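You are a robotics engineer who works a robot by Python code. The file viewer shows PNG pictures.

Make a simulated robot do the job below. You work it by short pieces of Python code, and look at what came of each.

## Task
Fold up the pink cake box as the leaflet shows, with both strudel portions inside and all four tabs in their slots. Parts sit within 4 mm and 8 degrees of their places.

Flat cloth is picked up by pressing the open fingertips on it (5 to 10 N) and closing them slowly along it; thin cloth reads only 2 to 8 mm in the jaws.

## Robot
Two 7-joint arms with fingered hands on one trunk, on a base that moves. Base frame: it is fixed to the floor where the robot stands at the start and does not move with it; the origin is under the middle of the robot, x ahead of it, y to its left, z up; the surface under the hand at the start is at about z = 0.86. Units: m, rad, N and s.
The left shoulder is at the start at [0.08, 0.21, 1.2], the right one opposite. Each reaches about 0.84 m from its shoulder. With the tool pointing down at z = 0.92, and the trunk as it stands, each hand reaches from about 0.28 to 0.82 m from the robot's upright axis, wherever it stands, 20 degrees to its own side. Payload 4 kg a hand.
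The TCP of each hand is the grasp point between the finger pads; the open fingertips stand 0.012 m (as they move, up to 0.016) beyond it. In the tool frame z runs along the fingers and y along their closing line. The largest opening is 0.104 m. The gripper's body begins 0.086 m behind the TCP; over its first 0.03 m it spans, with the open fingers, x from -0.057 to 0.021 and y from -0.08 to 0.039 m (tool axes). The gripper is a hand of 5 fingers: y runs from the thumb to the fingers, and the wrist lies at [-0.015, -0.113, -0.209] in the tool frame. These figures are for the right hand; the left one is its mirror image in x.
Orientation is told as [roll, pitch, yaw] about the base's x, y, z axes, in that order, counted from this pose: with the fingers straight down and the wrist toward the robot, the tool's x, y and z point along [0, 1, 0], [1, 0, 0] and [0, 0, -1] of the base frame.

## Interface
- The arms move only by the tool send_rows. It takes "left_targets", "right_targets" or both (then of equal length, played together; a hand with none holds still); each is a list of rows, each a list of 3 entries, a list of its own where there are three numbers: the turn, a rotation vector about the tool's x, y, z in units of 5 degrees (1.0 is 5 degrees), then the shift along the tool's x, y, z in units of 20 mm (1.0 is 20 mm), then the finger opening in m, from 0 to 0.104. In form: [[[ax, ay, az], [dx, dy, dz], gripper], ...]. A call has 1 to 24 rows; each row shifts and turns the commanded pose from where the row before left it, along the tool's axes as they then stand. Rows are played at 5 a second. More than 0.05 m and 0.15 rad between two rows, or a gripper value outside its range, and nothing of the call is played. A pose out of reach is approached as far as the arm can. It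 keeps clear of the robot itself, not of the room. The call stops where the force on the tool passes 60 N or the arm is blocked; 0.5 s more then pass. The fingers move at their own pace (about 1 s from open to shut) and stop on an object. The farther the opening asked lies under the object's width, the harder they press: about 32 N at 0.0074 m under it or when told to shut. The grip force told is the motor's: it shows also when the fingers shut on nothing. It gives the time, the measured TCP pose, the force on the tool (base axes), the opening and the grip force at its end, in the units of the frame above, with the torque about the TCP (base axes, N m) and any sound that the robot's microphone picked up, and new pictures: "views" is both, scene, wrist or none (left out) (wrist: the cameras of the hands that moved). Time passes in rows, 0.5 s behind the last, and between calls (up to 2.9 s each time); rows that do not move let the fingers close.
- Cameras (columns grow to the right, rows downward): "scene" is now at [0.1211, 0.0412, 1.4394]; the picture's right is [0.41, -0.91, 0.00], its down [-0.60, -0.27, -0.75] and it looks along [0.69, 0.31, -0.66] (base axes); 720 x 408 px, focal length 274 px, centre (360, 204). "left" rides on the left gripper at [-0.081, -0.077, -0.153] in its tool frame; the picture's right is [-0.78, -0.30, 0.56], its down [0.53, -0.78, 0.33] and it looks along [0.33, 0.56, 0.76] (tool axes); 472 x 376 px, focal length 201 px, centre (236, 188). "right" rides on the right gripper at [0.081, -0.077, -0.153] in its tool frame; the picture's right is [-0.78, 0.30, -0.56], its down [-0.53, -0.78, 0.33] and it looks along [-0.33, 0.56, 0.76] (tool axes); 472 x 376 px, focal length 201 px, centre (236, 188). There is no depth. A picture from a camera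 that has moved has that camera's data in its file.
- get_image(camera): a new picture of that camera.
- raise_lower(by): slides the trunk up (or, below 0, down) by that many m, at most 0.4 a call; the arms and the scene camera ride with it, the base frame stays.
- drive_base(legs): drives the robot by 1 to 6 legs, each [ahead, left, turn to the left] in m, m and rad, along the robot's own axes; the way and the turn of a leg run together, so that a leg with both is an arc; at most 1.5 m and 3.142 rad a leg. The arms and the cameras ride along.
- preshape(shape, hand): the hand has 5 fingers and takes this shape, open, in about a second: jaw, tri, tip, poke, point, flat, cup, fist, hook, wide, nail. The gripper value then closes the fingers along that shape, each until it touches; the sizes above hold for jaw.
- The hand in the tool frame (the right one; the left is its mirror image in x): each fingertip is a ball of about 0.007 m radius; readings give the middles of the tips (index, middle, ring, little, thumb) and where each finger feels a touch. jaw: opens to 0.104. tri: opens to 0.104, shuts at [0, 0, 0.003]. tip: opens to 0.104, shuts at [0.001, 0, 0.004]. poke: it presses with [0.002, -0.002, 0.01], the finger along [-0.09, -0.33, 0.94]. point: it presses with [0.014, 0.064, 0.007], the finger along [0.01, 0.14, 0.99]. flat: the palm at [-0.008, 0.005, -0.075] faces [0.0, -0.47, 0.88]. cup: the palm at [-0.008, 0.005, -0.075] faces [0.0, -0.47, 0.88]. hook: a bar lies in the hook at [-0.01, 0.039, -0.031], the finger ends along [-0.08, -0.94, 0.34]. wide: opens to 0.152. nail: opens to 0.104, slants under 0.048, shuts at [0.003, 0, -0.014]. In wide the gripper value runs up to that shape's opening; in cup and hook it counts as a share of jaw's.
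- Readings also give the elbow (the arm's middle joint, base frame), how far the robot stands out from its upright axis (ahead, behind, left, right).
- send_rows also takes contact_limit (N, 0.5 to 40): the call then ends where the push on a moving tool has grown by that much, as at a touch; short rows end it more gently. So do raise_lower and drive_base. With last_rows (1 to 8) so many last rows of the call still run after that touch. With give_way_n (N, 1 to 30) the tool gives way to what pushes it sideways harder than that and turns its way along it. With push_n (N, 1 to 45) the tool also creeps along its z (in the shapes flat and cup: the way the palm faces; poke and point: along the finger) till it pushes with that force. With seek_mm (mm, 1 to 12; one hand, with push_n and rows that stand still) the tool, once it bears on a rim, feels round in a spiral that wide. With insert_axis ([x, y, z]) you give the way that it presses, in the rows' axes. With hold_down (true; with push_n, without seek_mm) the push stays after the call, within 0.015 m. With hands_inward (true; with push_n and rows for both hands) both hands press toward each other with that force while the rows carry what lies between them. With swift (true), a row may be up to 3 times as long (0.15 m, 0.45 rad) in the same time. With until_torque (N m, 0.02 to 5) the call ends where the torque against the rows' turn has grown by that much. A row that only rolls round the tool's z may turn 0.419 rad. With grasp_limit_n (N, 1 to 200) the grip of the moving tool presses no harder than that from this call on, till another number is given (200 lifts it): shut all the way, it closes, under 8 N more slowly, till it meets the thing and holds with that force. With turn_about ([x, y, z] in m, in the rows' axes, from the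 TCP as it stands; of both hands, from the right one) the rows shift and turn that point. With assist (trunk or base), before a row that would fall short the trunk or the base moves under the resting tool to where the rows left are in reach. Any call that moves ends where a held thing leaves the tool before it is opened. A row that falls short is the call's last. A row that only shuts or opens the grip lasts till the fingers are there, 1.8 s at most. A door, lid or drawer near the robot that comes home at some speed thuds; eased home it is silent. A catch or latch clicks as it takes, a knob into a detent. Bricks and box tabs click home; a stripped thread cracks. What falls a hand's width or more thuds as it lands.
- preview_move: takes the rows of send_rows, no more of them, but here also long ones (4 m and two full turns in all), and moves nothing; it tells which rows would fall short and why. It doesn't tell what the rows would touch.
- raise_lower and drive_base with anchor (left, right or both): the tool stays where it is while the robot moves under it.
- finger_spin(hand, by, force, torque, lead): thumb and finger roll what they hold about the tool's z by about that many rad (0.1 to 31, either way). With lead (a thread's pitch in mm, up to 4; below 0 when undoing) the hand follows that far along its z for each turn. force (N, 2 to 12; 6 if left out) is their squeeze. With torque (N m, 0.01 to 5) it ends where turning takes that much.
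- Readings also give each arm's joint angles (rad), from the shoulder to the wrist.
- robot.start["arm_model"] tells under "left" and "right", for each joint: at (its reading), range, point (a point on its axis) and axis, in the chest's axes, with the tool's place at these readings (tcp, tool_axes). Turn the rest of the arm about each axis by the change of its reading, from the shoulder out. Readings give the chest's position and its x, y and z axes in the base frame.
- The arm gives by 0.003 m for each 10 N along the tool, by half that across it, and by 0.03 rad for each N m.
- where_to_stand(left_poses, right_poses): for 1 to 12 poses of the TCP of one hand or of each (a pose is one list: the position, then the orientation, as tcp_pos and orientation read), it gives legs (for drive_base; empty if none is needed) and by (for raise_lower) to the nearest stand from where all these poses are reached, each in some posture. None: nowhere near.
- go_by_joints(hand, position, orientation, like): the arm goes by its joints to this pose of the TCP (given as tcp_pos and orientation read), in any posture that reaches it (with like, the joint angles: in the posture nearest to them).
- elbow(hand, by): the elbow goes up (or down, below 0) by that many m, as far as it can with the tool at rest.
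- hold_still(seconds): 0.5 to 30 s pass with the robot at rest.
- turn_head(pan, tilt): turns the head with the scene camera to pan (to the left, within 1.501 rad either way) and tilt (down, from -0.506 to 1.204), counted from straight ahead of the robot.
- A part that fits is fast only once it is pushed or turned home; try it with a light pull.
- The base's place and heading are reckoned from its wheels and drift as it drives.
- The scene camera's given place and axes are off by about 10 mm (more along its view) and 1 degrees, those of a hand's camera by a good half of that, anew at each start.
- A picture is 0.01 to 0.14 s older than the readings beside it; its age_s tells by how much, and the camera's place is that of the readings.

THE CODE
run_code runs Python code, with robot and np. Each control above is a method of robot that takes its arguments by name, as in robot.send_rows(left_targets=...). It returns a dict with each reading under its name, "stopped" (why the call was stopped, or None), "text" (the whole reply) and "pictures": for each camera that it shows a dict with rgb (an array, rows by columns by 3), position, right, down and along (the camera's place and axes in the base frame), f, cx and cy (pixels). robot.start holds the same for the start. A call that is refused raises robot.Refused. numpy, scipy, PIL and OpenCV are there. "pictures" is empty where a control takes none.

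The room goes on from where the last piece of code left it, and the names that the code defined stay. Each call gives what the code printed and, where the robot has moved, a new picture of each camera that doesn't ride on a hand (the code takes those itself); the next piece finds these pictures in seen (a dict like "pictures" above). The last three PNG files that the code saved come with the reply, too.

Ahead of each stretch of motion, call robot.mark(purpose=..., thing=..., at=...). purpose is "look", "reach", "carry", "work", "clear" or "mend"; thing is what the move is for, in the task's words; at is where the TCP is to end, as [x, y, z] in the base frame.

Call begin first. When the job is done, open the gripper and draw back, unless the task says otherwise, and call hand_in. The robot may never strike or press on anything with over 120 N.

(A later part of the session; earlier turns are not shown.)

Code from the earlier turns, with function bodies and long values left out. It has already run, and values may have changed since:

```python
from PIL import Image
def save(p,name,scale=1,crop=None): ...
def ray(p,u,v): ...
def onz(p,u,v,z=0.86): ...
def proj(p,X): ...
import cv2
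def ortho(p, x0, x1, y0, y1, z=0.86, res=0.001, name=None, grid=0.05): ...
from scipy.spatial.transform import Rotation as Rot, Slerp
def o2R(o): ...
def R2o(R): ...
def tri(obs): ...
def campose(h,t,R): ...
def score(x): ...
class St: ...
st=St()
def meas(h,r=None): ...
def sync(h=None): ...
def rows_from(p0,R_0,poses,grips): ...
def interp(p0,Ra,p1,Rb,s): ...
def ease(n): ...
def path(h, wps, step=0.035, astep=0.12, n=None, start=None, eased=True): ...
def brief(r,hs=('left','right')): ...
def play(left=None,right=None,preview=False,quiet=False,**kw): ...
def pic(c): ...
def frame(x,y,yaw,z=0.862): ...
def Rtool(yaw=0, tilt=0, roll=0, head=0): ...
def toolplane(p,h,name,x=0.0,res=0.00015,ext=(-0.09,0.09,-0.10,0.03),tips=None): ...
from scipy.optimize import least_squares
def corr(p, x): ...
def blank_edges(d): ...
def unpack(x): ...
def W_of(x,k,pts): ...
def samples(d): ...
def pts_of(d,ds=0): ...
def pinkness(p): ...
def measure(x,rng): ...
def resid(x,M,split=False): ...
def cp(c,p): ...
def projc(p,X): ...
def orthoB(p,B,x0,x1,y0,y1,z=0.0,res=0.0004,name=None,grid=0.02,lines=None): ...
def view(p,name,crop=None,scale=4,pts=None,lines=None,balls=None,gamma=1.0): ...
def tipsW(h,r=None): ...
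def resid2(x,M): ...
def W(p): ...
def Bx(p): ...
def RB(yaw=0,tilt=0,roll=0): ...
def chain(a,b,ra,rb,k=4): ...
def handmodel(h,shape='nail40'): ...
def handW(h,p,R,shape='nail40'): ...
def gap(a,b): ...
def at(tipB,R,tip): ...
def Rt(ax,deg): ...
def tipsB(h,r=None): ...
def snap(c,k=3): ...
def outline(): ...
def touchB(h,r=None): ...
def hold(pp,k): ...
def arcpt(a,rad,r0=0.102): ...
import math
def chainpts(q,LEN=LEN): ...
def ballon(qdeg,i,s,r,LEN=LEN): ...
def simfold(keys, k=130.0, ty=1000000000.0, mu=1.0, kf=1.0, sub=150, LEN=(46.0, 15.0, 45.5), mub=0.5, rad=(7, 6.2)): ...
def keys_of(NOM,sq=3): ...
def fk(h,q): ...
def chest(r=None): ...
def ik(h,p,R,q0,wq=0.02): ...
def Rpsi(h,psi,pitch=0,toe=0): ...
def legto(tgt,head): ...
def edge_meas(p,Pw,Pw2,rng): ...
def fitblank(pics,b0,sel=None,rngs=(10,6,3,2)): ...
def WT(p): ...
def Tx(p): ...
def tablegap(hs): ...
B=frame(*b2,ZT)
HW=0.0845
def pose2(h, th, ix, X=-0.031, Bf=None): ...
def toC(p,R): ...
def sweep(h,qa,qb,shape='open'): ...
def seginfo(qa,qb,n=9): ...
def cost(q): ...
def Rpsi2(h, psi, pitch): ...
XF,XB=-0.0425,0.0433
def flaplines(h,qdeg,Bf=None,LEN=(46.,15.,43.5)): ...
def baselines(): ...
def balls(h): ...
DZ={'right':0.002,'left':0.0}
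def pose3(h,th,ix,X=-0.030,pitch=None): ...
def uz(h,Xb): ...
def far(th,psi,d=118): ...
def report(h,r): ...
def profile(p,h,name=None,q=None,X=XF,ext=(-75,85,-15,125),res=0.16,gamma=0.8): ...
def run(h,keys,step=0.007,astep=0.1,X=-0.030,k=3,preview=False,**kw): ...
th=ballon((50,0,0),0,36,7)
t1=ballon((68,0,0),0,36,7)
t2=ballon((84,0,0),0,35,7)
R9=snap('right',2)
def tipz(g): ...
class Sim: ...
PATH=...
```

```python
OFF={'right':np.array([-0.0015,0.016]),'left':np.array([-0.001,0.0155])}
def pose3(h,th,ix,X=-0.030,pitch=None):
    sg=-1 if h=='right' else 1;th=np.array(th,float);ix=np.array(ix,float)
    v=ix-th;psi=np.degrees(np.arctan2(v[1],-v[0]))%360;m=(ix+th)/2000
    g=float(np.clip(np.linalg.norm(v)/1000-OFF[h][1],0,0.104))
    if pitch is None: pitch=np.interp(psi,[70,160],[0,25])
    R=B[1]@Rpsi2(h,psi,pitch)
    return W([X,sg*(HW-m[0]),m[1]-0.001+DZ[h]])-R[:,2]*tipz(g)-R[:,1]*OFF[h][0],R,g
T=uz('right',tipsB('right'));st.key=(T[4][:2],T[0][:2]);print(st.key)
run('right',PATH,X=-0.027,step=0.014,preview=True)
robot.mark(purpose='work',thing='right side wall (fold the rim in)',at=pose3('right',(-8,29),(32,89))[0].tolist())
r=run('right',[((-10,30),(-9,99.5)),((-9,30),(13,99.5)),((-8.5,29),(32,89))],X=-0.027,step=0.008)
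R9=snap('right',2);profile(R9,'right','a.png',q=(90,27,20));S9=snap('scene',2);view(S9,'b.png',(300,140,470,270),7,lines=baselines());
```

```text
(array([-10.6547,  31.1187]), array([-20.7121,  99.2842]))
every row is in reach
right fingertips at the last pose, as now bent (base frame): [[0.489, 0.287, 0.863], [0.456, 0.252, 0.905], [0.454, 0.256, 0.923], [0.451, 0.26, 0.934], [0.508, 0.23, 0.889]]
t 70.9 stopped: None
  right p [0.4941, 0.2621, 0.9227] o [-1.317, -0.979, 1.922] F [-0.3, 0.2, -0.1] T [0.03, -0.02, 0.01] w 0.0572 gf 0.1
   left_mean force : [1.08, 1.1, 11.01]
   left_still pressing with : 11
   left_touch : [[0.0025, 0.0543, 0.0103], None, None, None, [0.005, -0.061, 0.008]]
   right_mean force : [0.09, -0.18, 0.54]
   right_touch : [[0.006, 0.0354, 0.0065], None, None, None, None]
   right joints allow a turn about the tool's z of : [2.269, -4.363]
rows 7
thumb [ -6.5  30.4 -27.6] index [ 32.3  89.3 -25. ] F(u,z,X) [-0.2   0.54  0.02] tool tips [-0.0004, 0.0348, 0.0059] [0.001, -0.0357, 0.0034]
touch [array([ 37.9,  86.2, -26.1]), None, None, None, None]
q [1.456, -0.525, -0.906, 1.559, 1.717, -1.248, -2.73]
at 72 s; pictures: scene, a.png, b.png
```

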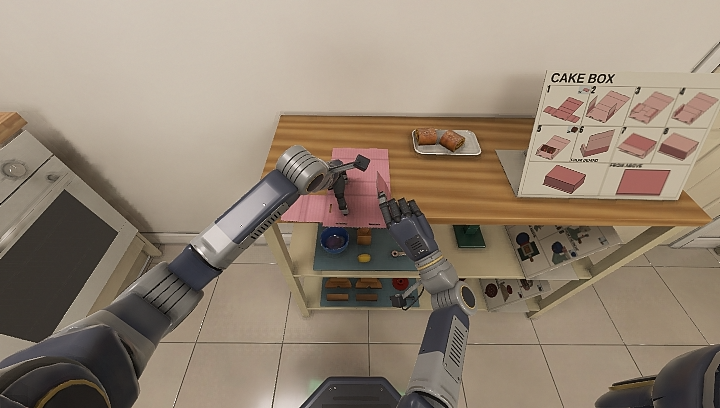

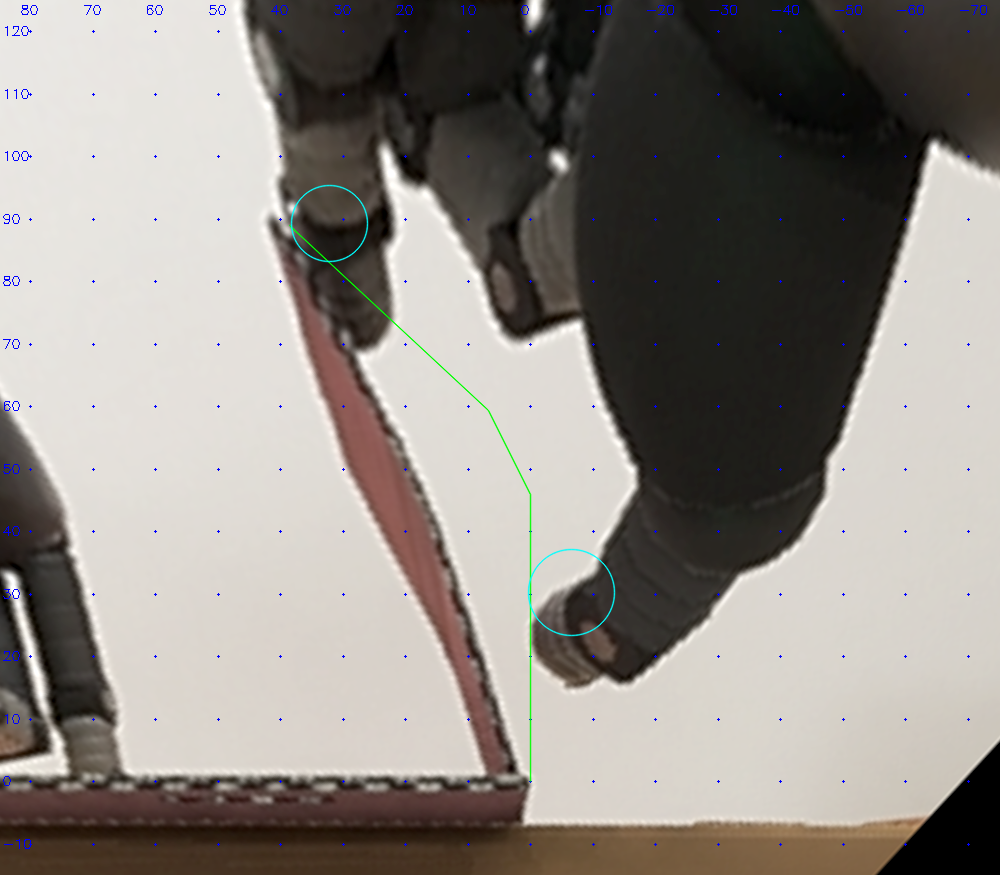

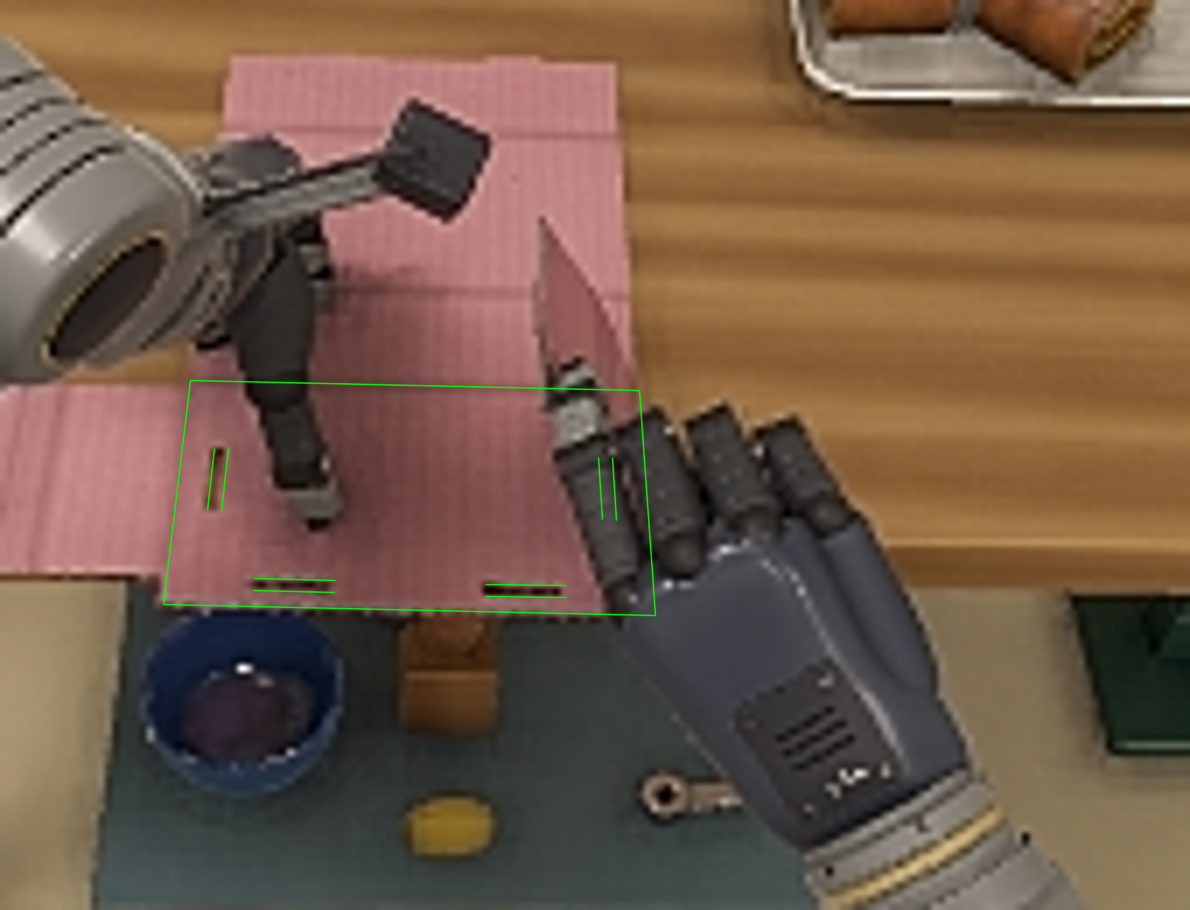

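```python
def PB(h,u,z,X): sg=-1 if h=='right' else 1;return W([X,sg*(HW-u/1000),z/1000-0.001+DZ[h]])
def fitshape(p,h,picks,q0,Xp=XF):
    # picks: (kind,(u,z) read in the profile picture)
    obs=[(k_,proj(p,PB(h,*w,Xp))) for k_,w in picks]
    def f(v):
        P_,_=chainpts(np.radians(v[:3]),(46,15,43.5));du,dz,dX=v[3:];o=[]
        for k_,m in obs:
            if k_=='corner': pt,X=np.zeros(2),-0.0545
            else: i=int(k_[1]);pt=P_[i];X=(XF+0.002*(i==3)) if k_[0]=='f' else (XB-0.002*(i==3))
            o+=list(proj(p,PB(h,pt[0]+du,pt[1]+dz,X+dX/1000))-m)
        return np.r_[o,v[3:]/6,(v[:3]-q0)/60]
    s=least_squares(f,np.r_[q0,0,0,0]);return s.x.round(1),s.fun.round(1)
print(Bx(R9['position']),uz('right',Bx(R9['position'])))
print(fitshape(R9,'right',[('corner',(0.3,-0.4)),('f1',(16.5,43.5)),('f3',(41.3,89.8)),('b3',(30,51)),('b1',(13.5,19.5))],np.array([108,7,6.])))
class Sim:
    def __init__(s,q,th,ix,k=140.,ty=0.27,tb=0.7,mu=1.0,kf=1.5,mub=0.5,broken=(1,0,0),rad=(7.5,6.2)):
        s.q=np.radians(q).astype(float);s.k=k;s.ty=np.where(broken,ty,tb);s.ty0=ty;s.tb=tb;s.q0=s.q*np.array(broken);s.mu=mu;s.kf=kf;s.mub=mub;s.rad=rad
        s.F=[np.array(th,float),np.array(ix,float)];s.c=[f.copy() for f in s.F];s.ft={};s.last={};s.L=(46.,15.,45.5);s.psi=None;s.acc=np.array(broken)*9.
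    def go(s,th,ix):
        b=[np.array(th,float),np.array(ix,float)];a=s.c;sub=int(max(np.linalg.norm(b[0]-a[0]),np.linalg.norm(b[1]-a[1]))*25)+60;kc=10.;rad=s.rad;LEN=s.L
        for it in range(sub):
            f=min(1,(it+1)/(sub-50));P_,D=chainpts(s.q,LEN);tau=np.zeros(3);info=[];Kq=np.eye(3)*(s.k+100)
            tg_=[a[j]+(b[j]-a[j])*f for j in (0,1)];v=tg_[1]-tg_[0];psi=math.atan2(v[1],-v[0])%(2*math.pi);dps=0 if s.psi is None else psi-s.psi;s.psi=psi
            FF=[np.zeros(2),np.zeros(2)];nc=[0,0]
            for j,i in ((0,0),(0,1),(0,2),(1,0),(1,1),(1,2),(2,2)):
                if j<2:
                    s0_=(s.F[j]-P_[i])@D[i];sl=min(max(s0_,0),LEN[i]-2*(i==2));c=P_[i]+sl*D[i];d_=math.hypot(*(s.F[j]-c))
                    nn=(c-s.F[j])/d_;pen=rad[j]+1-d_;other=s.F[j];m=s.mu;spin=dps*(rad[j]+1)
                    if s0_<0 and i>0: pen=-1
                else:
                    s0_=sl=LEN[2];c=P_[3];nn=np.array([0,1.]);pen=(1.0 if abs(c[0]-14.5)>1.5 else -1)-c[1] if c[0]>0 else -1;other=np.zeros(2);m=s.mub;spin=0
                if pen>0:
                    N=kc*pen;tg=np.array([-nn[1],nn[0]]);ft=s.ft.get((j,i),0)
                    if (j,i) in s.last:
                        s0,o0,c0=s.last[j,i];ft-=kc*0.5*(((P_[i]+s0*D[i]-c0)-(other-o0))@tg+spin)
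                    ft=min(max(ft,-m*N),m*N);s.ft[j,i]=ft;Fv=N*nn+ft*tg;s.last[j,i]=(sl,other.copy(),c.copy())
                    J=np.zeros((2,3))
                    for h in range(i+1): r_=c-P_[h];J[:,h]=[r_[1],-r_[0]]
                    tau+=J.T@Fv;Kq+=kc*J.T@J;info.append('%s%d s%d %.1fN'%('TIB'[j],i,s0_,N))
                    if j<2: FF[j]+=Fv;nc[j]+=1
                else: s.ft.pop((j,i),0);s.last.pop((j,i),0)
            for j in (0,1): s.F[j]=s.F[j]+(s.kf*(tg_[j]-s.F[j])-FF[j])/(s.kf+2*kc*nc[j]) if nc[j] else s.F[j]+np.clip(tg_[j]-s.F[j],-.1,.1)
            q0=np.clip(s.q0,s.q-s.ty,s.q+s.ty);s.acc+=np.abs(q0-s.q0);s.q0=q0;s.ty=s.ty0+(s.tb-s.ty0)*np.exp(-s.acc/0.35)
            s.q=s.q+np.clip(0.4*np.linalg.solve(Kq,tau-s.k*(s.q-s.q0)),-0.01,0.01)
        s.c=b;return np.degrees(s.q).round(),np.degrees(s.q0).round(),info,P_[3].round(),s.F[0].round()
PATH2=[((8,37),(10,96)),((7,37),(27,88)),((7,38),(41,73)),((8,39),(48,56)),((9,41),(48,42)),((10,42),(44,28)),((10,42),(37,19)),((9,41),(29,14))]
for kw in [dict(),dict(mu=0.6,tb=0.9),dict(kf=0.8,rad=(8.5,6.2))]:
    print(kw);s_=Sim((93,0,0),(12,37),(-6,95),**kw)
    for k_ in PATH2: print('  ',k_[1],*s_.go(*k_))
```

```text
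[-0.197  -0.0798 -0.0272] [   4.7444  -27.4089 -197.0339]
(array([109.5, -28.2,  48.1,   1. ,  -2.3,  -4.3]), array([ 1.1, -1.4, -0.6,  0.1,  0.5, -1.3, -0.5,  1.5, -1.4,  2.8,  0.2,
       -0.4, -0.7,  0. , -0.6,  0.7]))
{}
   (10, 96) [91. 11.  7.] [93.  0.  0.] ['T0 s35 1.8N', 'I2 s34 0.7N'] [ 20. 103.] [ 9. 36.]
   (27, 88) [91. 25. 18.] [93.  0.  0.] ['T0 s35 3.0N', 'I2 s33 1.5N'] [39. 92.] [ 9. 35.]
   (41, 73) [92. 40. 30.] [93.  0.  0.] ['T0 s36 3.3N', 'I2 s33 2.3N'] [54. 72.] [ 9. 36.]
   (48, 56) [90. 77. 12.] [93. 61.  0.] ['T0 s38 0.4N', 'I2 s34 1.1N'] [60. 50.] [ 8. 39.]
   (48, 42) [90. 87. 22.] [93. 71.  0.] ['T0 s38 1.3N', 'T1 s7 3.1N', 'I2 s34 1.7N'] [58. 33.] [ 8. 38.]
   (44, 28) [90. 96. 33.] [93. 80.  0.] ['T0 s37 3.1N', 'T1 s9 5.4N', 'I2 s34 2.5N'] [51. 16.] [ 9. 37.]
   (37, 19) [91. 90. 60.] [93. 85. 41.] ['T0 s37 2.6N', 'T1 s8 3.8N', 'I2 s34 1.7N'] [38.  6.] [ 9. 38.]
   (29, 14) [91. 91. 75.] [93. 85. 58.] ['T0 s37 2.6N', 'T1 s8 2.9N', 'T2 s6 0.2N', 'I2 s33 1.4N'] [26.  1.] [ 9. 38.]
{'mu': 0.6, 'tb': 0.9}
   (10, 96) [91. 11.  8.] [93.  0.  0.] ['T0 s36 1.7N', 'I2 s34 0.7N'] [ 20. 103.] [ 9. 36.]
   (27, 88) [91. 25. 18.] [93.  0.  0.] ['T0 s36 2.8N', 'I2 s34 1.5N'] [39. 92.] [ 9. 36.]
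   (41, 73) [91. 40. 30.] [93.  0.  0.] ['T0 s36 3.1N', 'I2 s33 2.4N'] [54. 72.] [ 9. 37.]
   (48, 56) [90. 76. 13.] [93. 59.  0.] ['T0 s38 0.3N', 'I2 s34 1.4N'] [60. 50.] [ 8. 39.]
   (48, 42) [90. 86. 22.] [93. 69.  0.] ['T0 s38 0.9N', 'T1 s7 3.7N', 'I2 s33 1.8N'] [58. 33.] [ 9. 38.]
   (44, 28) [91. 95. 33.] [93. 79.  0.] ['T0 s37 2.6N', 'T1 s8 6.5N', 'I2 s33 2.6N'] [51. 16.] [ 9. 37.]
   (37, 19) [ 91. 102.  43.] [93. 86.  0.] ['T0 s36 3.9N', 'T1 s9 7.9N', 'I2 s33 3.3N'] [41.  5.] [ 9. 36.]
   (29, 14) [ 89. 107.  48.] [93. 92.  0.] ['T0 s35 5.1N', 'T1 s10 7.0N', 'T2 s3 1.8N', 'I2 s33 6.7N', 'B2 s45 2.2N'] [33.  1.] [ 7. 35.]
{'kf': 0.8, 'rad': (8.5, 6.2)}
   (10, 96) [91. 10.  7.] [93.  0.  0.] ['T0 s35 1.8N', 'I2 s34 0.8N'] [ 19. 104.] [10. 35.]
   (27, 88) [92. 23. 16.] [93.  0.  0.] ['T0 s33 2.9N', 'I2 s33 1.6N'] [38. 94.] [10. 33.]
   (41, 73) [93. 38. 28.] [93.  0.  0.] ['T0 s34 3.2N', 'I2 s33 2.4N'] [54. 74.] [11. 34.]
   (48, 56) [90. 76. 12.] [93. 59.  0.] ['T0 s37 1.1N', 'I2 s33 1.3N'] [60. 51.] [ 9. 38.]
   (48, 42) [90. 88. 18.] [93. 72.  0.] ['T0 s37 1.6N', 'T1 s9 2.1N', 'I2 s34 1.7N'] [59. 34.] [ 9. 37.]
   (44, 28) [90. 99. 26.] [93. 83.  0.] ['T0 s35 2.9N', 'T1 s10 3.6N', 'I2 s34 2.2N'] [52. 18.] [ 9. 35.]
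   (37, 19) [ 90. 107.  34.] [93. 91.  0.] ['T0 s33 5.5N', 'T1 s12 3.1N', 'T2 s2 2.4N', 'I2 s34 2.9N'] [43.  7.] [ 9. 34.]
   (29, 14) [ 90. 113.  37.] [93. 97.  0.] ['T0 s32 12.9N', 'T1 s12 2.4N', 'T2 s3 7.8N', 'I2 s35 5.3N', 'B2 s45 1.5N'] [37.  1.] [ 8. 32.]
at 72 s; pictures: none, as the robot has not moved
```

```python
PITCH=[[70,160],[0,15]]
def pose3(h,th,ix,X=-0.030,pitch=None):
    sg=-1 if h=='right' else 1;th=np.array(th,float);ix=np.array(ix,float)
    v=ix-th;psi=np.degrees(np.arctan2(v[1],-v[0]))%360;m=(ix+th)/2000
    g=float(np.clip(np.linalg.norm(v)/1000-OFF[h][1],0,0.104))
    if pitch is None: pitch=np.interp(psi,*PITCH)
    R=B[1]@Rpsi2(h,psi,pitch)
    return W([X,sg*(HW-m[0]),m[1]-0.001+DZ[h]])-R[:,2]*tipz(g)-R[:,1]*OFF[h][0],R,g
def plan(h,keys,step=7.,amax=0.135,cur=None):
    # keys: (thumb uz, index uz, X in mm)
    ks=np.array([cur if cur is not None else st.key]+[np.r_[a_,b_,X_] for a_,b_,X_ in keys],float)
    def psi(k_): return np.arctan2(k_[3]-k_[1],k_[0]-k_[2])%(2*np.pi)
    Ls=[max(np.linalg.norm((b_-a_)[[0,1,4]])/step,np.linalg.norm((b_-a_)[[2,3,4]])/step,abs(psi(b_)-psi(a_))/(amax*0.85),1e-3) for a_,b_ in zip(ks,ks[1:])]
    C=np.r_[0,np.cumsum(Ls)];n=max(1,int(np.ceil(C[-1])))
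    while True:
        kk=np.stack([np.interp(np.arange(1,n+1)/n*C[-1],C,ks[:,i]) for i in range(5)],1)
        out=[pose3(h,k_[:2],k_[2:4],X=k_[4]/1000) for k_ in kk]
        Rs=[st.cmd[h][1]]+[o[1] for o in out]
        if max(Rot.from_matrix(a_.T@b_).magnitude() for a_,b_ in zip(Rs,Rs[1:]))<0.148 or n>60: break
        n+=1
    return ([(o[0],o[1]) for o in out],[o[2] for o in out]),kk
def run(h,keys,step=7.,k=2,preview=False,**kw):
    pp,kk=plan(h,keys,step)
    if preview:
        idx=np.unique(np.linspace(0,len(pp[0])-1,min(24,len(pp[0]))).round().astype(int))
        return play(**{h:([pp[0][i] for i in idx],[pp[1][i] for i in idx])},preview=True)
    r=play(**{h:hold(pp,k)},**kw);st.key=kk[-1];print('rows',len(kk));report(h,r);return r
OFF['right']=np.array([-0.0007,0.0150])
st.key=np.array([-8.5,29,32,89,-27.])
out=[((-6,31),(10,96),-29),((-4,33),(-6,95),-36),((0,35),(-12,95),-55)]
run('right',out+[((16,37),(-12,95),-55),((16,37),(-12,95),-32)]+[(a_,b_,-32) for a_,b_ in PATH2],step=16,preview=True)
robot.mark(purpose='work',thing='right side wall (thumb to the inside, to fold the rim over it)',at=pose3('right',(0,35),(-12,95),-0.055)[0].tolist())
r=run('right',out,step=11,k=0)
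R9=snap('right',2);profile(R9,'right','a.png',q=(93,0,0));L9=snap('left',2);view(L9,'b.png',None,2.6,lines=baselines()+flaplines('right',(93,0,0)));
```

```text
every row is in reach
right fingertips at the last pose, as now bent (base frame): [[0.483, 0.288, 0.86], [0.441, 0.267, 0.905], [0.433, 0.277, 0.918], [0.427, 0.284, 0.926], [0.497, 0.248, 0.918]]
t 76.7 stopped: None
  right p [0.4733, 0.2364, 0.9281] o [1.605, -1.379, -1.231] F [0.3, -1.0, -0.3] T [-0.02, 0.01, 0.0] w 0.0468 gf 0.0
   left_still pressing with : 11
   left_touch : [[0.0022, 0.0545, 0.0101], None, None, None, [0.003, -0.0616, 0.0088]]
   right joints allow a turn about the tool's z of : [1.396, -0.698]
rows 9
thumb [  1.2  35.6 -56.4] index [-10.9  97.4 -54.8] F(u,z,X) [-1.04 -0.3  -0.06] tool tips [0.0002, 0.0315, 0.0043] [0.0003, -0.0315, 0.0026]
q [1.536, -0.819, -0.744, 1.342, 2.171, -1.41, -2.688]
at 78 s; pictures: scene, a.png, b.png
```

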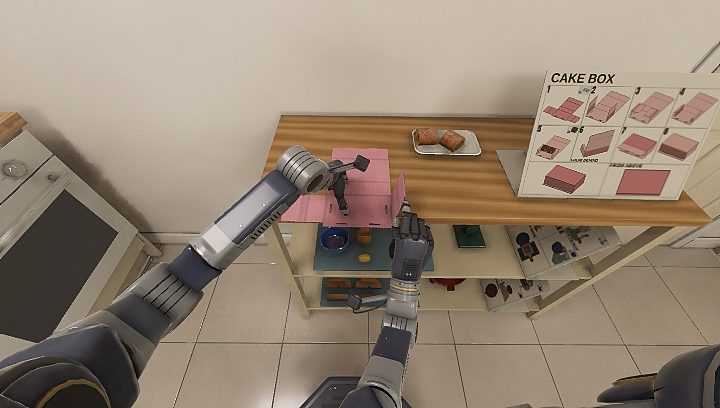

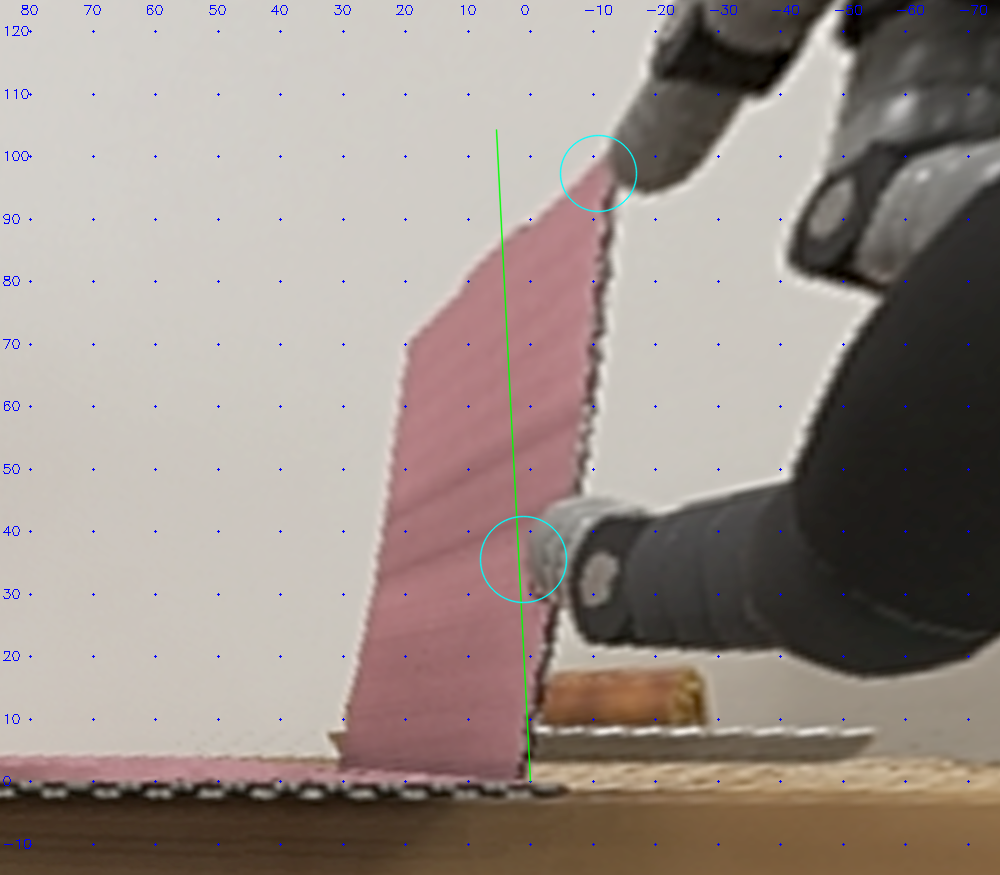

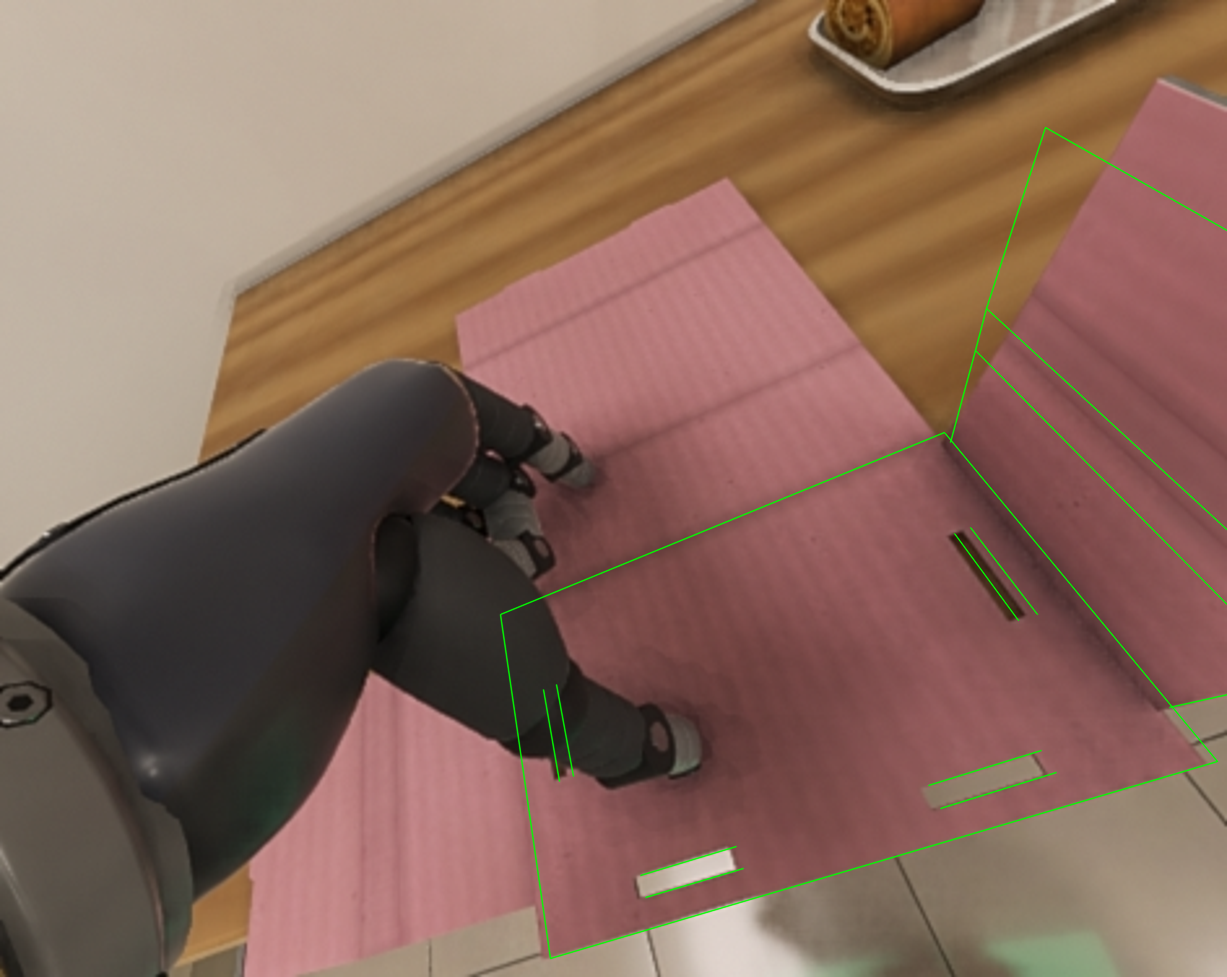

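```python
OFF['right']=np.array([0.0,0.0155])
ins=[((8,37),(-27,92),-54),((8,37),(-27,92),-31)]
f1=[((8,37),(-8,96),-31),((8,37),(10,96),-31),((7.5,37),(27,88),-31),((7.5,37.5),(41,73),-31)]
pv=run('right',ins+f1,step=14,preview=True)
if 'every row' in pv['text']:
    robot.mark(purpose='work',thing='right side wall (fold the rim in over the thumb)',at=pose3('right',*f1[-1][:2],-0.031)[0].tolist())
    r=run('right',ins+f1,step=9,k=2)
    R9=snap('right',2);profile(R9,'right','a.png',q=(90,40,30));L9=snap('left',2);view(L9,'b.png',None,2.6);
```

```text
every row is in reach
right fingertips at the last pose, as now bent (base frame): [[0.482, 0.293, 0.939], [0.45, 0.242, 0.926], [0.45, 0.227, 0.936], [0.449, 0.216, 0.943], [0.496, 0.253, 0.894]]
t 84.2 stopped: None
  right p [0.4864, 0.2718, 0.9179] o [-1.384, -0.815, 1.918] F [-1.1, 0.9, 1.6] T [-0.03, 0.01, -0.02] w 0.0374 gf 5.3
   left_mean force : [0.47, 1.18, 10.7]
   left_still pressing with : 11
   left_touch : [[0.0021, 0.054, 0.0103], None, None, None, [0.0007, -0.0614, 0.0083]]
   right_mean force : [-1.61, 0.64, 2.12]
   right_touch : [[0.0023, 0.0206, 0.0048], None, None, None, [-0.0051, -0.039, -0.0073]]
   right joints allow a turn about the tool's z of : [2.269, -4.014]
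rows 18
thumb [  3.7  36.3 -31.7] index [ 42.4  75.9 -30.8] F(u,z,X) [ 1.15  2.12 -1.3 ] tool tips [-0.0006, 0.0272, 0.0038] [-0.0014, -0.0282, 0.0027]
touch [array([ 40.1,  69. , -30.4]), None, None, None, array([ -7.7,  32.2, -40.9])]
q [1.408, -0.578, -0.874, 1.599, 1.644, -1.216, -2.894]
at 85 s; pictures: scene, a.png, b.png
```

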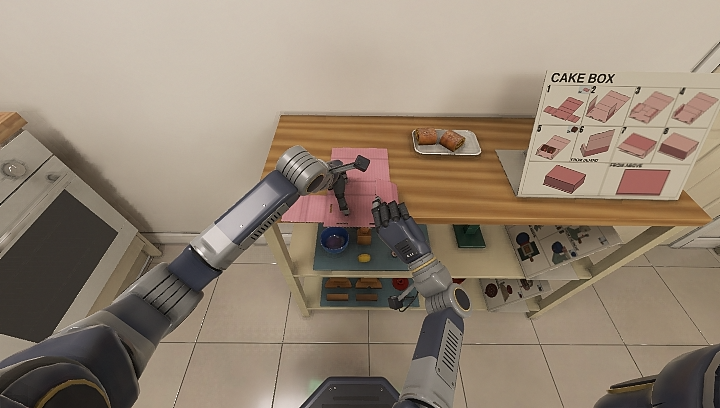

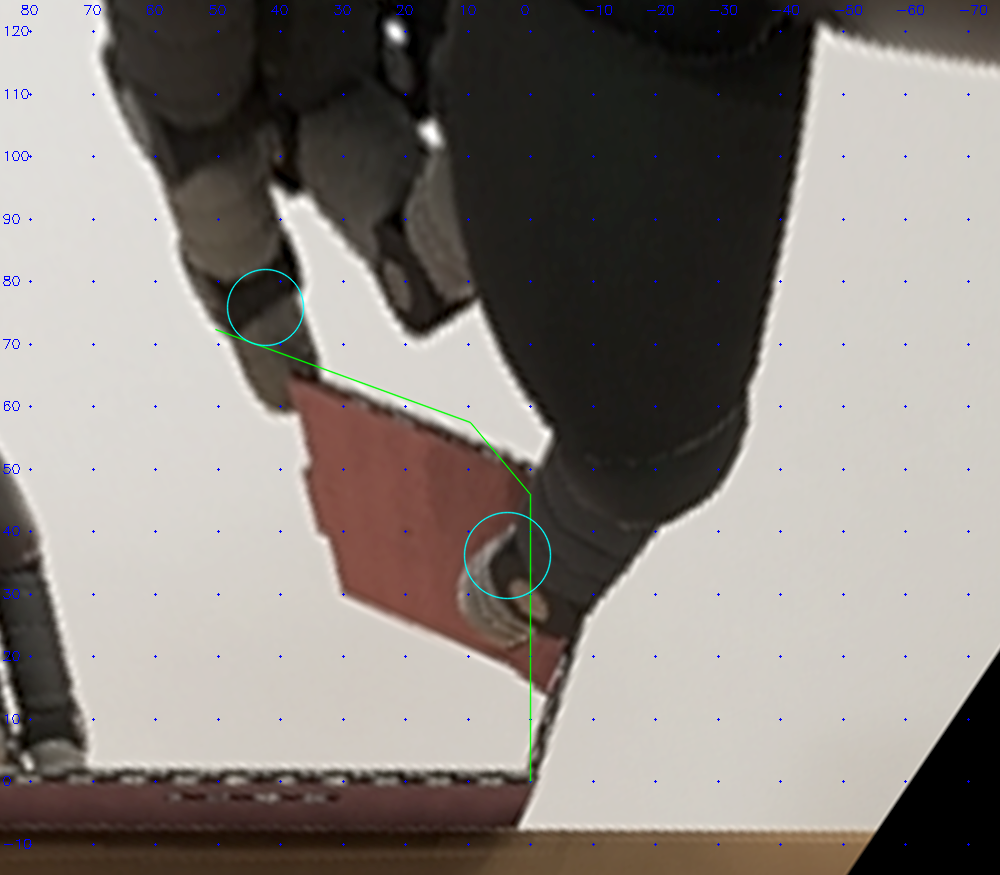

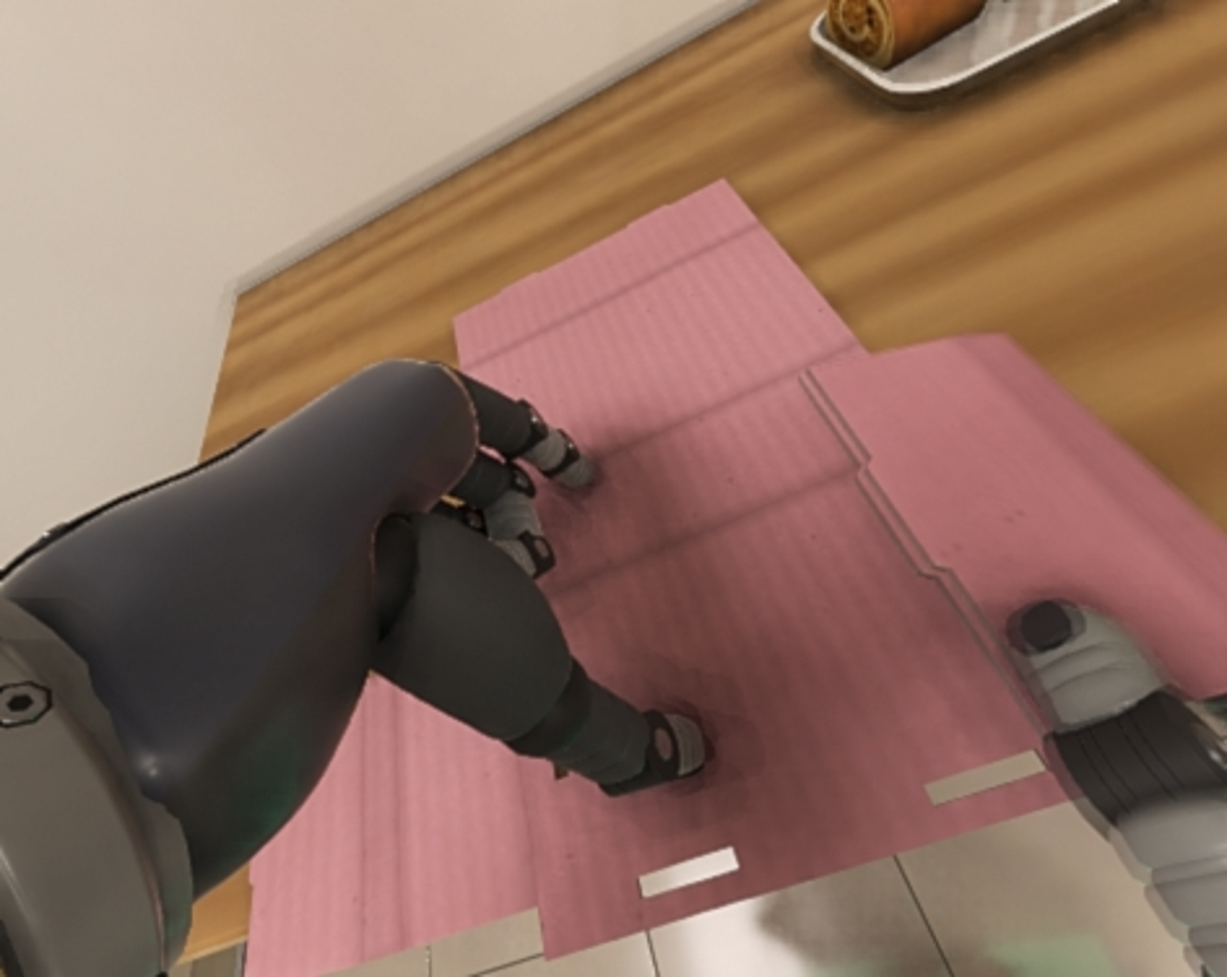

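```python
import inspect
class Sim:
    def __init__(s,q,th,ix,q0,acc,kv=150.,kb=80.,ty=0.5,dec=0.4,mu=1.0,kf=1.0,mub=0.5,rad=(7.3,6.2),shaft=2.5):
        s.q=np.radians(q).astype(float);s.q0=np.radians(q0).astype(float);s.acc=np.array(acc,float);s.kv,s.kb,s.ty,s.dec=kv,kb,ty,dec;s.mu=mu;s.kf=kf;s.mub=mub;s.rad=rad;s.shaft=shaft
        s.F=[np.array(th,float),np.array(ix,float)];s.c=[f.copy() for f in s.F];s.ft={};s.last={};s.L=(46.,15.,45.5);s.psi=None
    def go(s,th,ix):
        b=[np.array(th,float),np.array(ix,float)];a=s.c;sub=int(max(np.linalg.norm(b[0]-a[0]),np.linalg.norm(b[1]-a[1]))*25)+80;kc=10.;rad=s.rad;LEN=s.L
        for it in range(sub):
            k=s.kb+(s.kv-s.kb)*np.exp(-s.acc/s.dec)
            f=min(1,(it+1)/(sub-70));P_,D=chainpts(s.q,LEN);tau=np.zeros(3);info=[];Kq=np.diag(k+100)
            tg_=[a[j]+(b[j]-a[j])*f for j in (0,1)];v=tg_[1]-tg_[0];psi=math.atan2(v[1],-v[0])%(2*math.pi);dps=0 if s.psi is None else psi-s.psi;s.psi=psi
            FF=[np.zeros(2),np.zeros(2)];nc=[0,0]
            for j,i in ((0,0),(0,1),(0,2),(1,0),(1,1),(1,2),(2,2)):
                if j<2:
                    s0_=(s.F[j]-P_[i])@D[i];sl=min(max(s0_,0),LEN[i]-2*(i==2));c=P_[i]+sl*D[i];d_=math.hypot(*(s.F[j]-c))
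                    nn=(c-s.F[j])/d_;rr=rad[j]+1+(s.shaft*max(0,-nn@v/np.linalg.norm(v)) if j==0 else 0);pen=rr-d_;other=s.F[j];m=s.mu;spin=dps*(rad[j]+1)
                    if s0_<0 and i>0: pen=-1
                else:
                    s0_=sl=LEN[2];c=P_[3];nn=np.array([0,1.]);pen=(1.0 if abs(c[0]-14.5)>1.5 else -1)-c[1] if c[0]>0 else -1;other=np.zeros(2);m=s.mub;spin=0
                if pen>0:
                    N=kc*pen;tg=np.array([-nn[1],nn[0]]);ft=s.ft.get((j,i),0)
                    if (j,i) in s.last:
                        s0,o0,c0=s.last[j,i];ft-=kc*0.5*(((P_[i]+s0*D[i]-c0)-(other-o0))@tg+spin)
                    ft=min(max(ft,-m*N),m*N);s.ft[j,i]=ft;Fv=N*nn+ft*tg;s.last[j,i]=(sl,other.copy(),c.copy())
                    J=np.zeros((2,3))
                    for h in range(i+1): r_=c-P_[h];J[:,h]=[r_[1],-r_[0]]
                    tau+=J.T@Fv;Kq+=kc*J.T@J;info.append('%s%d s%d %.1fN'%('TIB'[j],i,s0_,N))
                    if j<2: FF[j]+=Fv;nc[j]+=1
                else: s.ft.pop((j,i),0);s.last.pop((j,i),0)
            for j in (0,1): s.F[j]=s.F[j]+(s.kf*(tg_[j]-s.F[j])-FF[j])/(s.kf+2*kc*nc[j]) if nc[j] else s.F[j]+np.clip(tg_[j]-s.F[j],-.1,.1)
            q0=np.clip(s.q0,s.q-s.ty,s.q+s.ty);s.acc+=np.abs(q0-s.q0);s.q0=q0
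            s.q=s.q+np.clip(0.4*np.linalg.solve(Kq,tau-k*(s.q-s.q0)),-0.01,0.01)
        s.c=b;return np.degrees(s.q).round(),np.degrees(s.q0).round(),info,P_[3].round(),s.F[0].round(),(FF[0]+FF[1]).round(1)
PATH3=[((8,39),(22,89)),((9,39),(37,76)),((10,41),(46,59)),((11,43),(48,44)),((11,44),(45,30)),((11,44),(39,20)),((10,43),(32,14))]
for kw in [dict(),dict(mu=0.6,ty=0.6),dict(kf=0.6,shaft=4),dict(kf=2,dec=1.0)]:
    print(kw);s_=Sim((81,45,0),(8,39),(14,92),(81,45,0),(1.4,0.8,0),**kw)
    for k_ in PATH3: print('  ',k_[1],*s_.go(*k_))
```

```text
{}
   (22, 89) [83. 47.  1.] [81. 45.  0.] ['I2 s36 0.3N'] [33. 92.] [ 8. 39.] [ 0.2 -0.2]
   (37, 76) [85. 61.  7.] [81. 45.  0.] ['I2 s35 0.7N'] [49. 75.] [ 9. 39.] [-0.2 -0.9]
   (46, 59) [86. 77. 13.] [81. 48.  0.] ['I2 s36 1.1N'] [56. 54.] [10. 41.] [-0.7 -1.2]
   (48, 44) [87. 83. 25.] [81. 54.  0.] ['T1 s10 3.2N', 'I2 s37 2.0N'] [56. 37.] [10. 40.] [-0.8  2. ]
   (45, 30) [89. 76. 56.] [81. 57. 27.] ['T0 s38 1.2N', 'T1 s8 3.1N', 'I2 s37 1.6N'] [48. 20.] [10. 39.] [-0.6  4.1]
   (39, 20) [91. 75. 74.] [81. 57. 45.] ['T0 s38 1.8N', 'T1 s7 3.6N', 'I2 s37 1.4N'] [38. 11.] [11. 38.] [-0.6  4.7]
   (32, 14) [91. 79. 83.] [81. 57. 54.] ['T0 s37 2.2N', 'T1 s7 3.2N', 'I2 s37 1.4N'] [29.  5.] [10. 37.] [-1.   4.4]
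{'mu': 0.6, 'ty': 0.6}
   (22, 89) [83. 47.  1.] [81. 45.  0.] ['I2 s36 0.3N'] [33. 92.] [ 8. 39.] [ 0.2 -0.2]
   (37, 76) [85. 61.  7.] [81. 45.  0.] ['I2 s35 0.7N'] [49. 75.] [ 9. 39.] [-0.1 -0.8]
   (46, 59) [86. 76. 14.] [81. 45.  0.] ['I2 s36 1.2N'] [57. 54.] [10. 41.] [-0.6 -1.3]
   (48, 44) [87. 81. 27.] [81. 47.  0.] ['T1 s10 3.0N', 'I2 s36 2.1N'] [56. 37.] [10. 40.] [-1.   1.5]
   (45, 30) [89. 80. 49.] [81. 51. 15.] ['T0 s38 0.8N', 'T1 s9 4.4N', 'I2 s36 2.2N'] [50. 21.] [10. 39.] [-0.9  3.9]
   (39, 20) [91. 75. 73.] [81. 51. 39.] ['T0 s38 1.0N', 'T1 s7 4.8N', 'I2 s36 1.7N'] [39. 11.] [11. 38.] [-0.7  4.1]
   (32, 14) [90. 78. 83.] [81. 51. 49.] ['T0 s37 1.5N', 'T1 s7 4.1N', 'I2 s37 1.6N'] [29.  6.] [10. 38.] [-1.1  3.9]
{'kf': 0.6, 'shaft': 4}
   (22, 89) [82. 47.  1.] [81. 45.  0.] ['I2 s36 0.4N'] [33. 92.] [ 8. 39.] [ 0.3 -0.2]
   (37, 76) [85. 60.  7.] [81. 45.  0.] ['I2 s36 0.8N'] [48. 76.] [ 9. 39.] [-0. -1.]
   (46, 59) [86. 75. 13.] [81. 46.  0.] ['I2 s36 1.3N'] [56. 56.] [10. 41.] [-0.6 -1.4]
   (48, 44) [87. 85. 20.] [81. 56.  0.] ['T0 s38 0.6N', 'T1 s11 2.1N', 'I2 s37 1.8N'] [57. 39.] [10. 39.] [-0.8  0.8]
   (45, 30) [87. 95. 28.] [81. 67.  0.] ['T0 s35 2.2N', 'T1 s12 3.6N', 'I2 s38 2.3N'] [52. 23.] [10. 36.] [-1.5  3.5]
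   (39, 20) [88. 87. 56.] [81. 69. 28.] ['T0 s35 1.8N', 'T1 s10 2.8N', 'I2 s38 1.8N'] [42. 11.] [10. 36.] [-1.2  4. ]
   (32, 14) [89. 86. 73.] [81. 69. 44.] ['T0 s35 1.9N', 'T1 s9 2.7N', 'I2 s37 1.6N'] [31.  6.] [10. 36.] [-1.2  3.8]
{'kf': 2, 'dec': 1.0}
   (22, 89) [83. 47.  1.] [81. 45.  0.] ['I2 s36 0.1N'] [34. 92.] [ 8. 39.] [ 0.  -0.2]
   (37, 76) [85. 60.  9.] [81. 45.  0.] ['I2 s35 0.7N'] [49. 74.] [ 9. 39.] [-0.3 -0.9]
   (46, 59) [86. 75. 16.] [81. 47.  0.] ['I2 s36 1.2N'] [56. 53.] [10. 41.] [-0.9 -1.3]
   (48, 44) [88. 73. 39.] [81. 50. 11.] ['T1 s9 3.5N', 'I2 s36 2.0N'] [55. 35.] [10. 41.] [-0.8  2.8]
   (45, 30) [91. 68. 66.] [81. 50. 38.] ['T0 s39 2.1N', 'T1 s7 5.1N', 'I2 s36 1.6N'] [47. 20.] [11. 40.] [-0.6  7. ]
   (39, 20) [92. 71. 80.] [81. 50. 51.] ['T0 s39 3.6N', 'T1 s7 5.8N', 'I2 s37 1.5N'] [37. 10.] [11. 39.] [-0.7  8.5]
   (32, 14) [91. 75. 88.] [81. 50. 60.] ['T0 s38 4.3N', 'T1 s7 4.9N', 'T2 s9 0.3N', 'I2 s37 1.5N'] [28.  6.] [10. 38.] [-1.4  8.3]
at 85 s; pictures: none, as the robot has not moved
```

```python
TOE=[[110,150],[0,8]]
def pose3(h,th,ix,X=-0.030,pitch=None):
    sg=-1 if h=='right' else 1;th=np.array(th,float);ix=np.array(ix,float)
    v=ix-th;psi=np.degrees(np.arctan2(v[1],-v[0]))%360;m=(ix+th)/2000;toe=np.interp(psi,*TOE)
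    d=np.linalg.norm(v)/1000/np.cos(np.radians(toe));g=float(np.clip(d-OFF[h][1],0,0.104))
    if pitch is None: pitch=np.interp(psi,*PITCH)
    R=B[1]@Rpsi(h,psi)@Rt('x',toe)@Rt('y',-sg*pitch)
    return W([X+d/2*np.sin(np.radians(toe)),sg*(HW-m[0]),m[1]-0.001+DZ[h]])-R[:,2]*tipz(g)-R[:,1]*OFF[h][0],R,g
un=[((7,38),(36,85),-32),((7,38),(25,94),-33),((8,38),(12,92),-33)]
f2=[((8,39),(24,87),-33),((9,39),(37,76),-33.5),((10,41),(46,59),-34),((11,42.5),(48,44),-34),((11,43),(45,30),-34),((11,43),(39,20),-34),((10,42),(32,14),-34)]
pv=run('right',un+f2,step=12,preview=True)
if 'every row' in pv['text']:
    r=run('right',un,step=9,k=0)
    R9=snap('right',2);profile(R9,'right','a.png',q=(81,45,0))
```

```text
every row is in reach
right fingertips at the last pose, as now bent (base frame): [[0.488, 0.284, 0.871], [0.439, 0.271, 0.9], [0.432, 0.282, 0.913], [0.425, 0.289, 0.921], [0.491, 0.254, 0.909]]
t 88.8 stopped: None
  right p [0.4894, 0.2563, 0.9279] o [-1.508, -1.494, 1.923] F [0.8, -0.8, -0.6] T [0.02, 0.01, -0.01] w 0.0391 gf 0.1
   left_still pressing with : 11
   left_touch : [[0.0003, 0.0541, 0.0083], None, None, None, [0.0026, -0.0602, 0.0077]]
   right joints allow a turn about the tool's z of : [1.745, -0.524]
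rows 6
thumb [  5.9  39.2 -34.4] index [  9.8  93.3 -33.3] F(u,z,X) [-1.02 -0.6   0.48] tool tips [-0.0006, 0.0272, 0.0038] [-0.0003, -0.0271, 0.0027]
q [1.562, -0.73, -0.845, 1.346, 2.046, -1.37, -2.81]
at 89 s; pictures: scene, a.png
```

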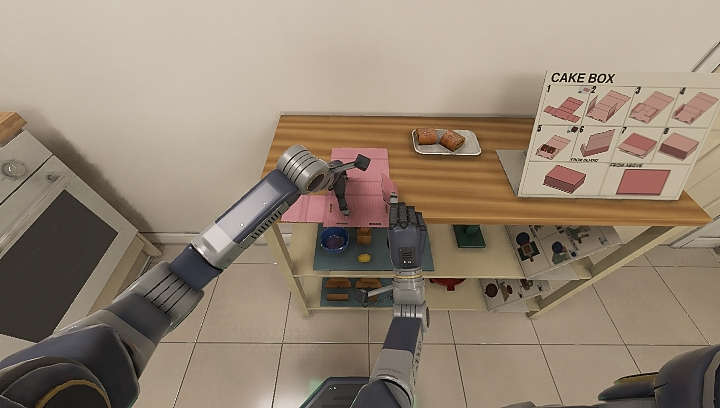

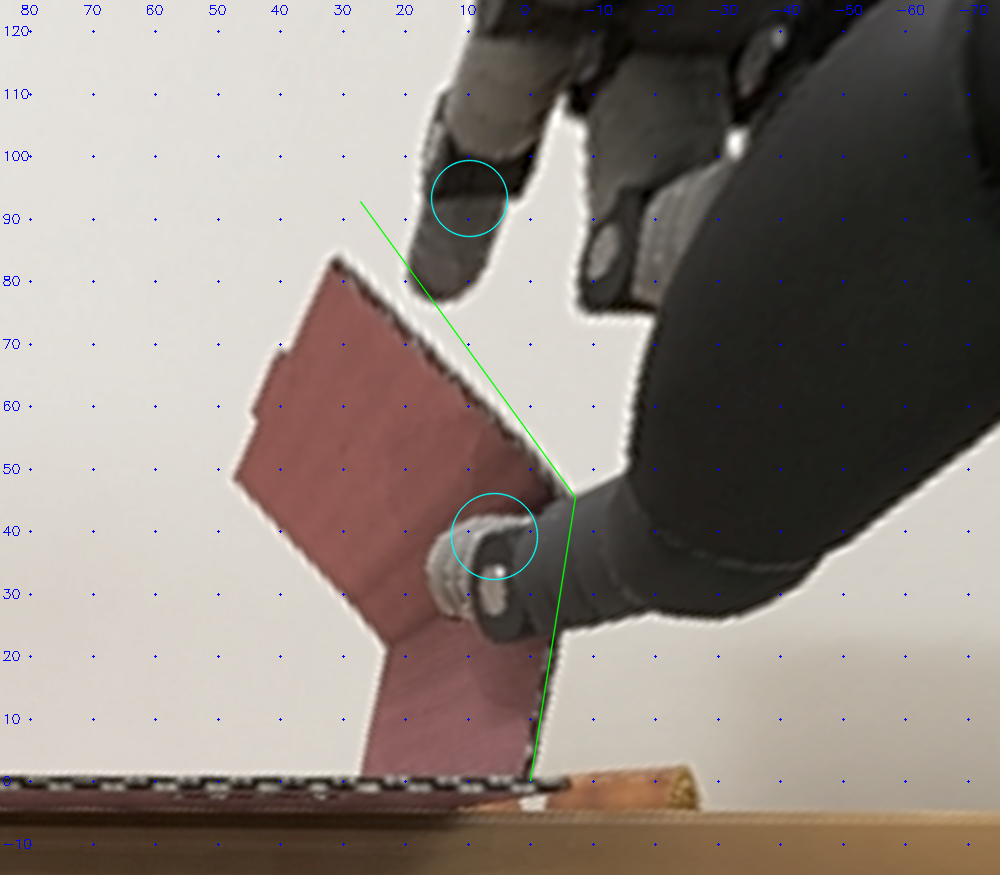

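```python
print(Bx(st.cmd['right'][0]),Bx(meas('right')[0]),np.degrees(Rot.from_matrix(st.cmd['right'][1].T@meas('right')[1]).as_rotvec()))
sync('right')
robot.mark(purpose='work',thing='right side wall (fold the inner wall down)',at=pose3('right',*f2[4][:2],-0.034)[0].tolist())
r=run('right',[((8,39),(23,86),-33),((9,39),(36,75),-33.5),((10,41),(44.5,59),-34),((11,42.5),(46.5,44),-34),((11,43),(44,30),-34)],step=8,k=2)
R9=snap('right',2);profile(R9,'right','a.png',q=(89,76,56));L9=snap('left',2);view(L9,'b.png',None,2.6);
```

```text
[-0.0366 -0.0748  0.0652] [-0.0371 -0.0764  0.0664] [-0.0145 -0.1047 -0.165 ]
t 93.4 stopped: None
  right p [0.4849, 0.2767, 0.8981] o [-1.365, 0.366, 1.765] F [-1.9, 0.5, -3.5] T [0.17, -0.03, -0.03] w 0.0203 gf 0.0
   left_mean force : [3.05, -1.79, 13.35]
   left_still pressing with : 11
   left_touch : [[0.0015, 0.0568, 0.008], None, None, None, [0.0046, -0.0605, 0.0072]]
   right_mean force : [-3.0, 0.25, -4.28]
   right_touch : [[0.0049, 0.0146, 0.0054], None, None, None, [-0.0029, -0.0228, -0.0003]]
   right joints allow a turn about the tool's z of : [0.0, -3.142]
rows 17
thumb [ 13.5  42.6 -33.2] index [ 43.6  29.9 -28.6] F(u,z,X) [ 1.25 -4.28 -2.74] tool tips [-0.0002, 0.0168, 0.0035] [-0.0012, -0.0162, 0.0034]
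touch [array([ 39.5,  25.7, -28.4]), None, None, None, array([  8.7,  47.3, -37.2])]
q [1.059, -0.517, -1.115, 1.939, 0.271, -0.661, -2.553]
at 94 s; pictures: scene, a.png, b.png
```

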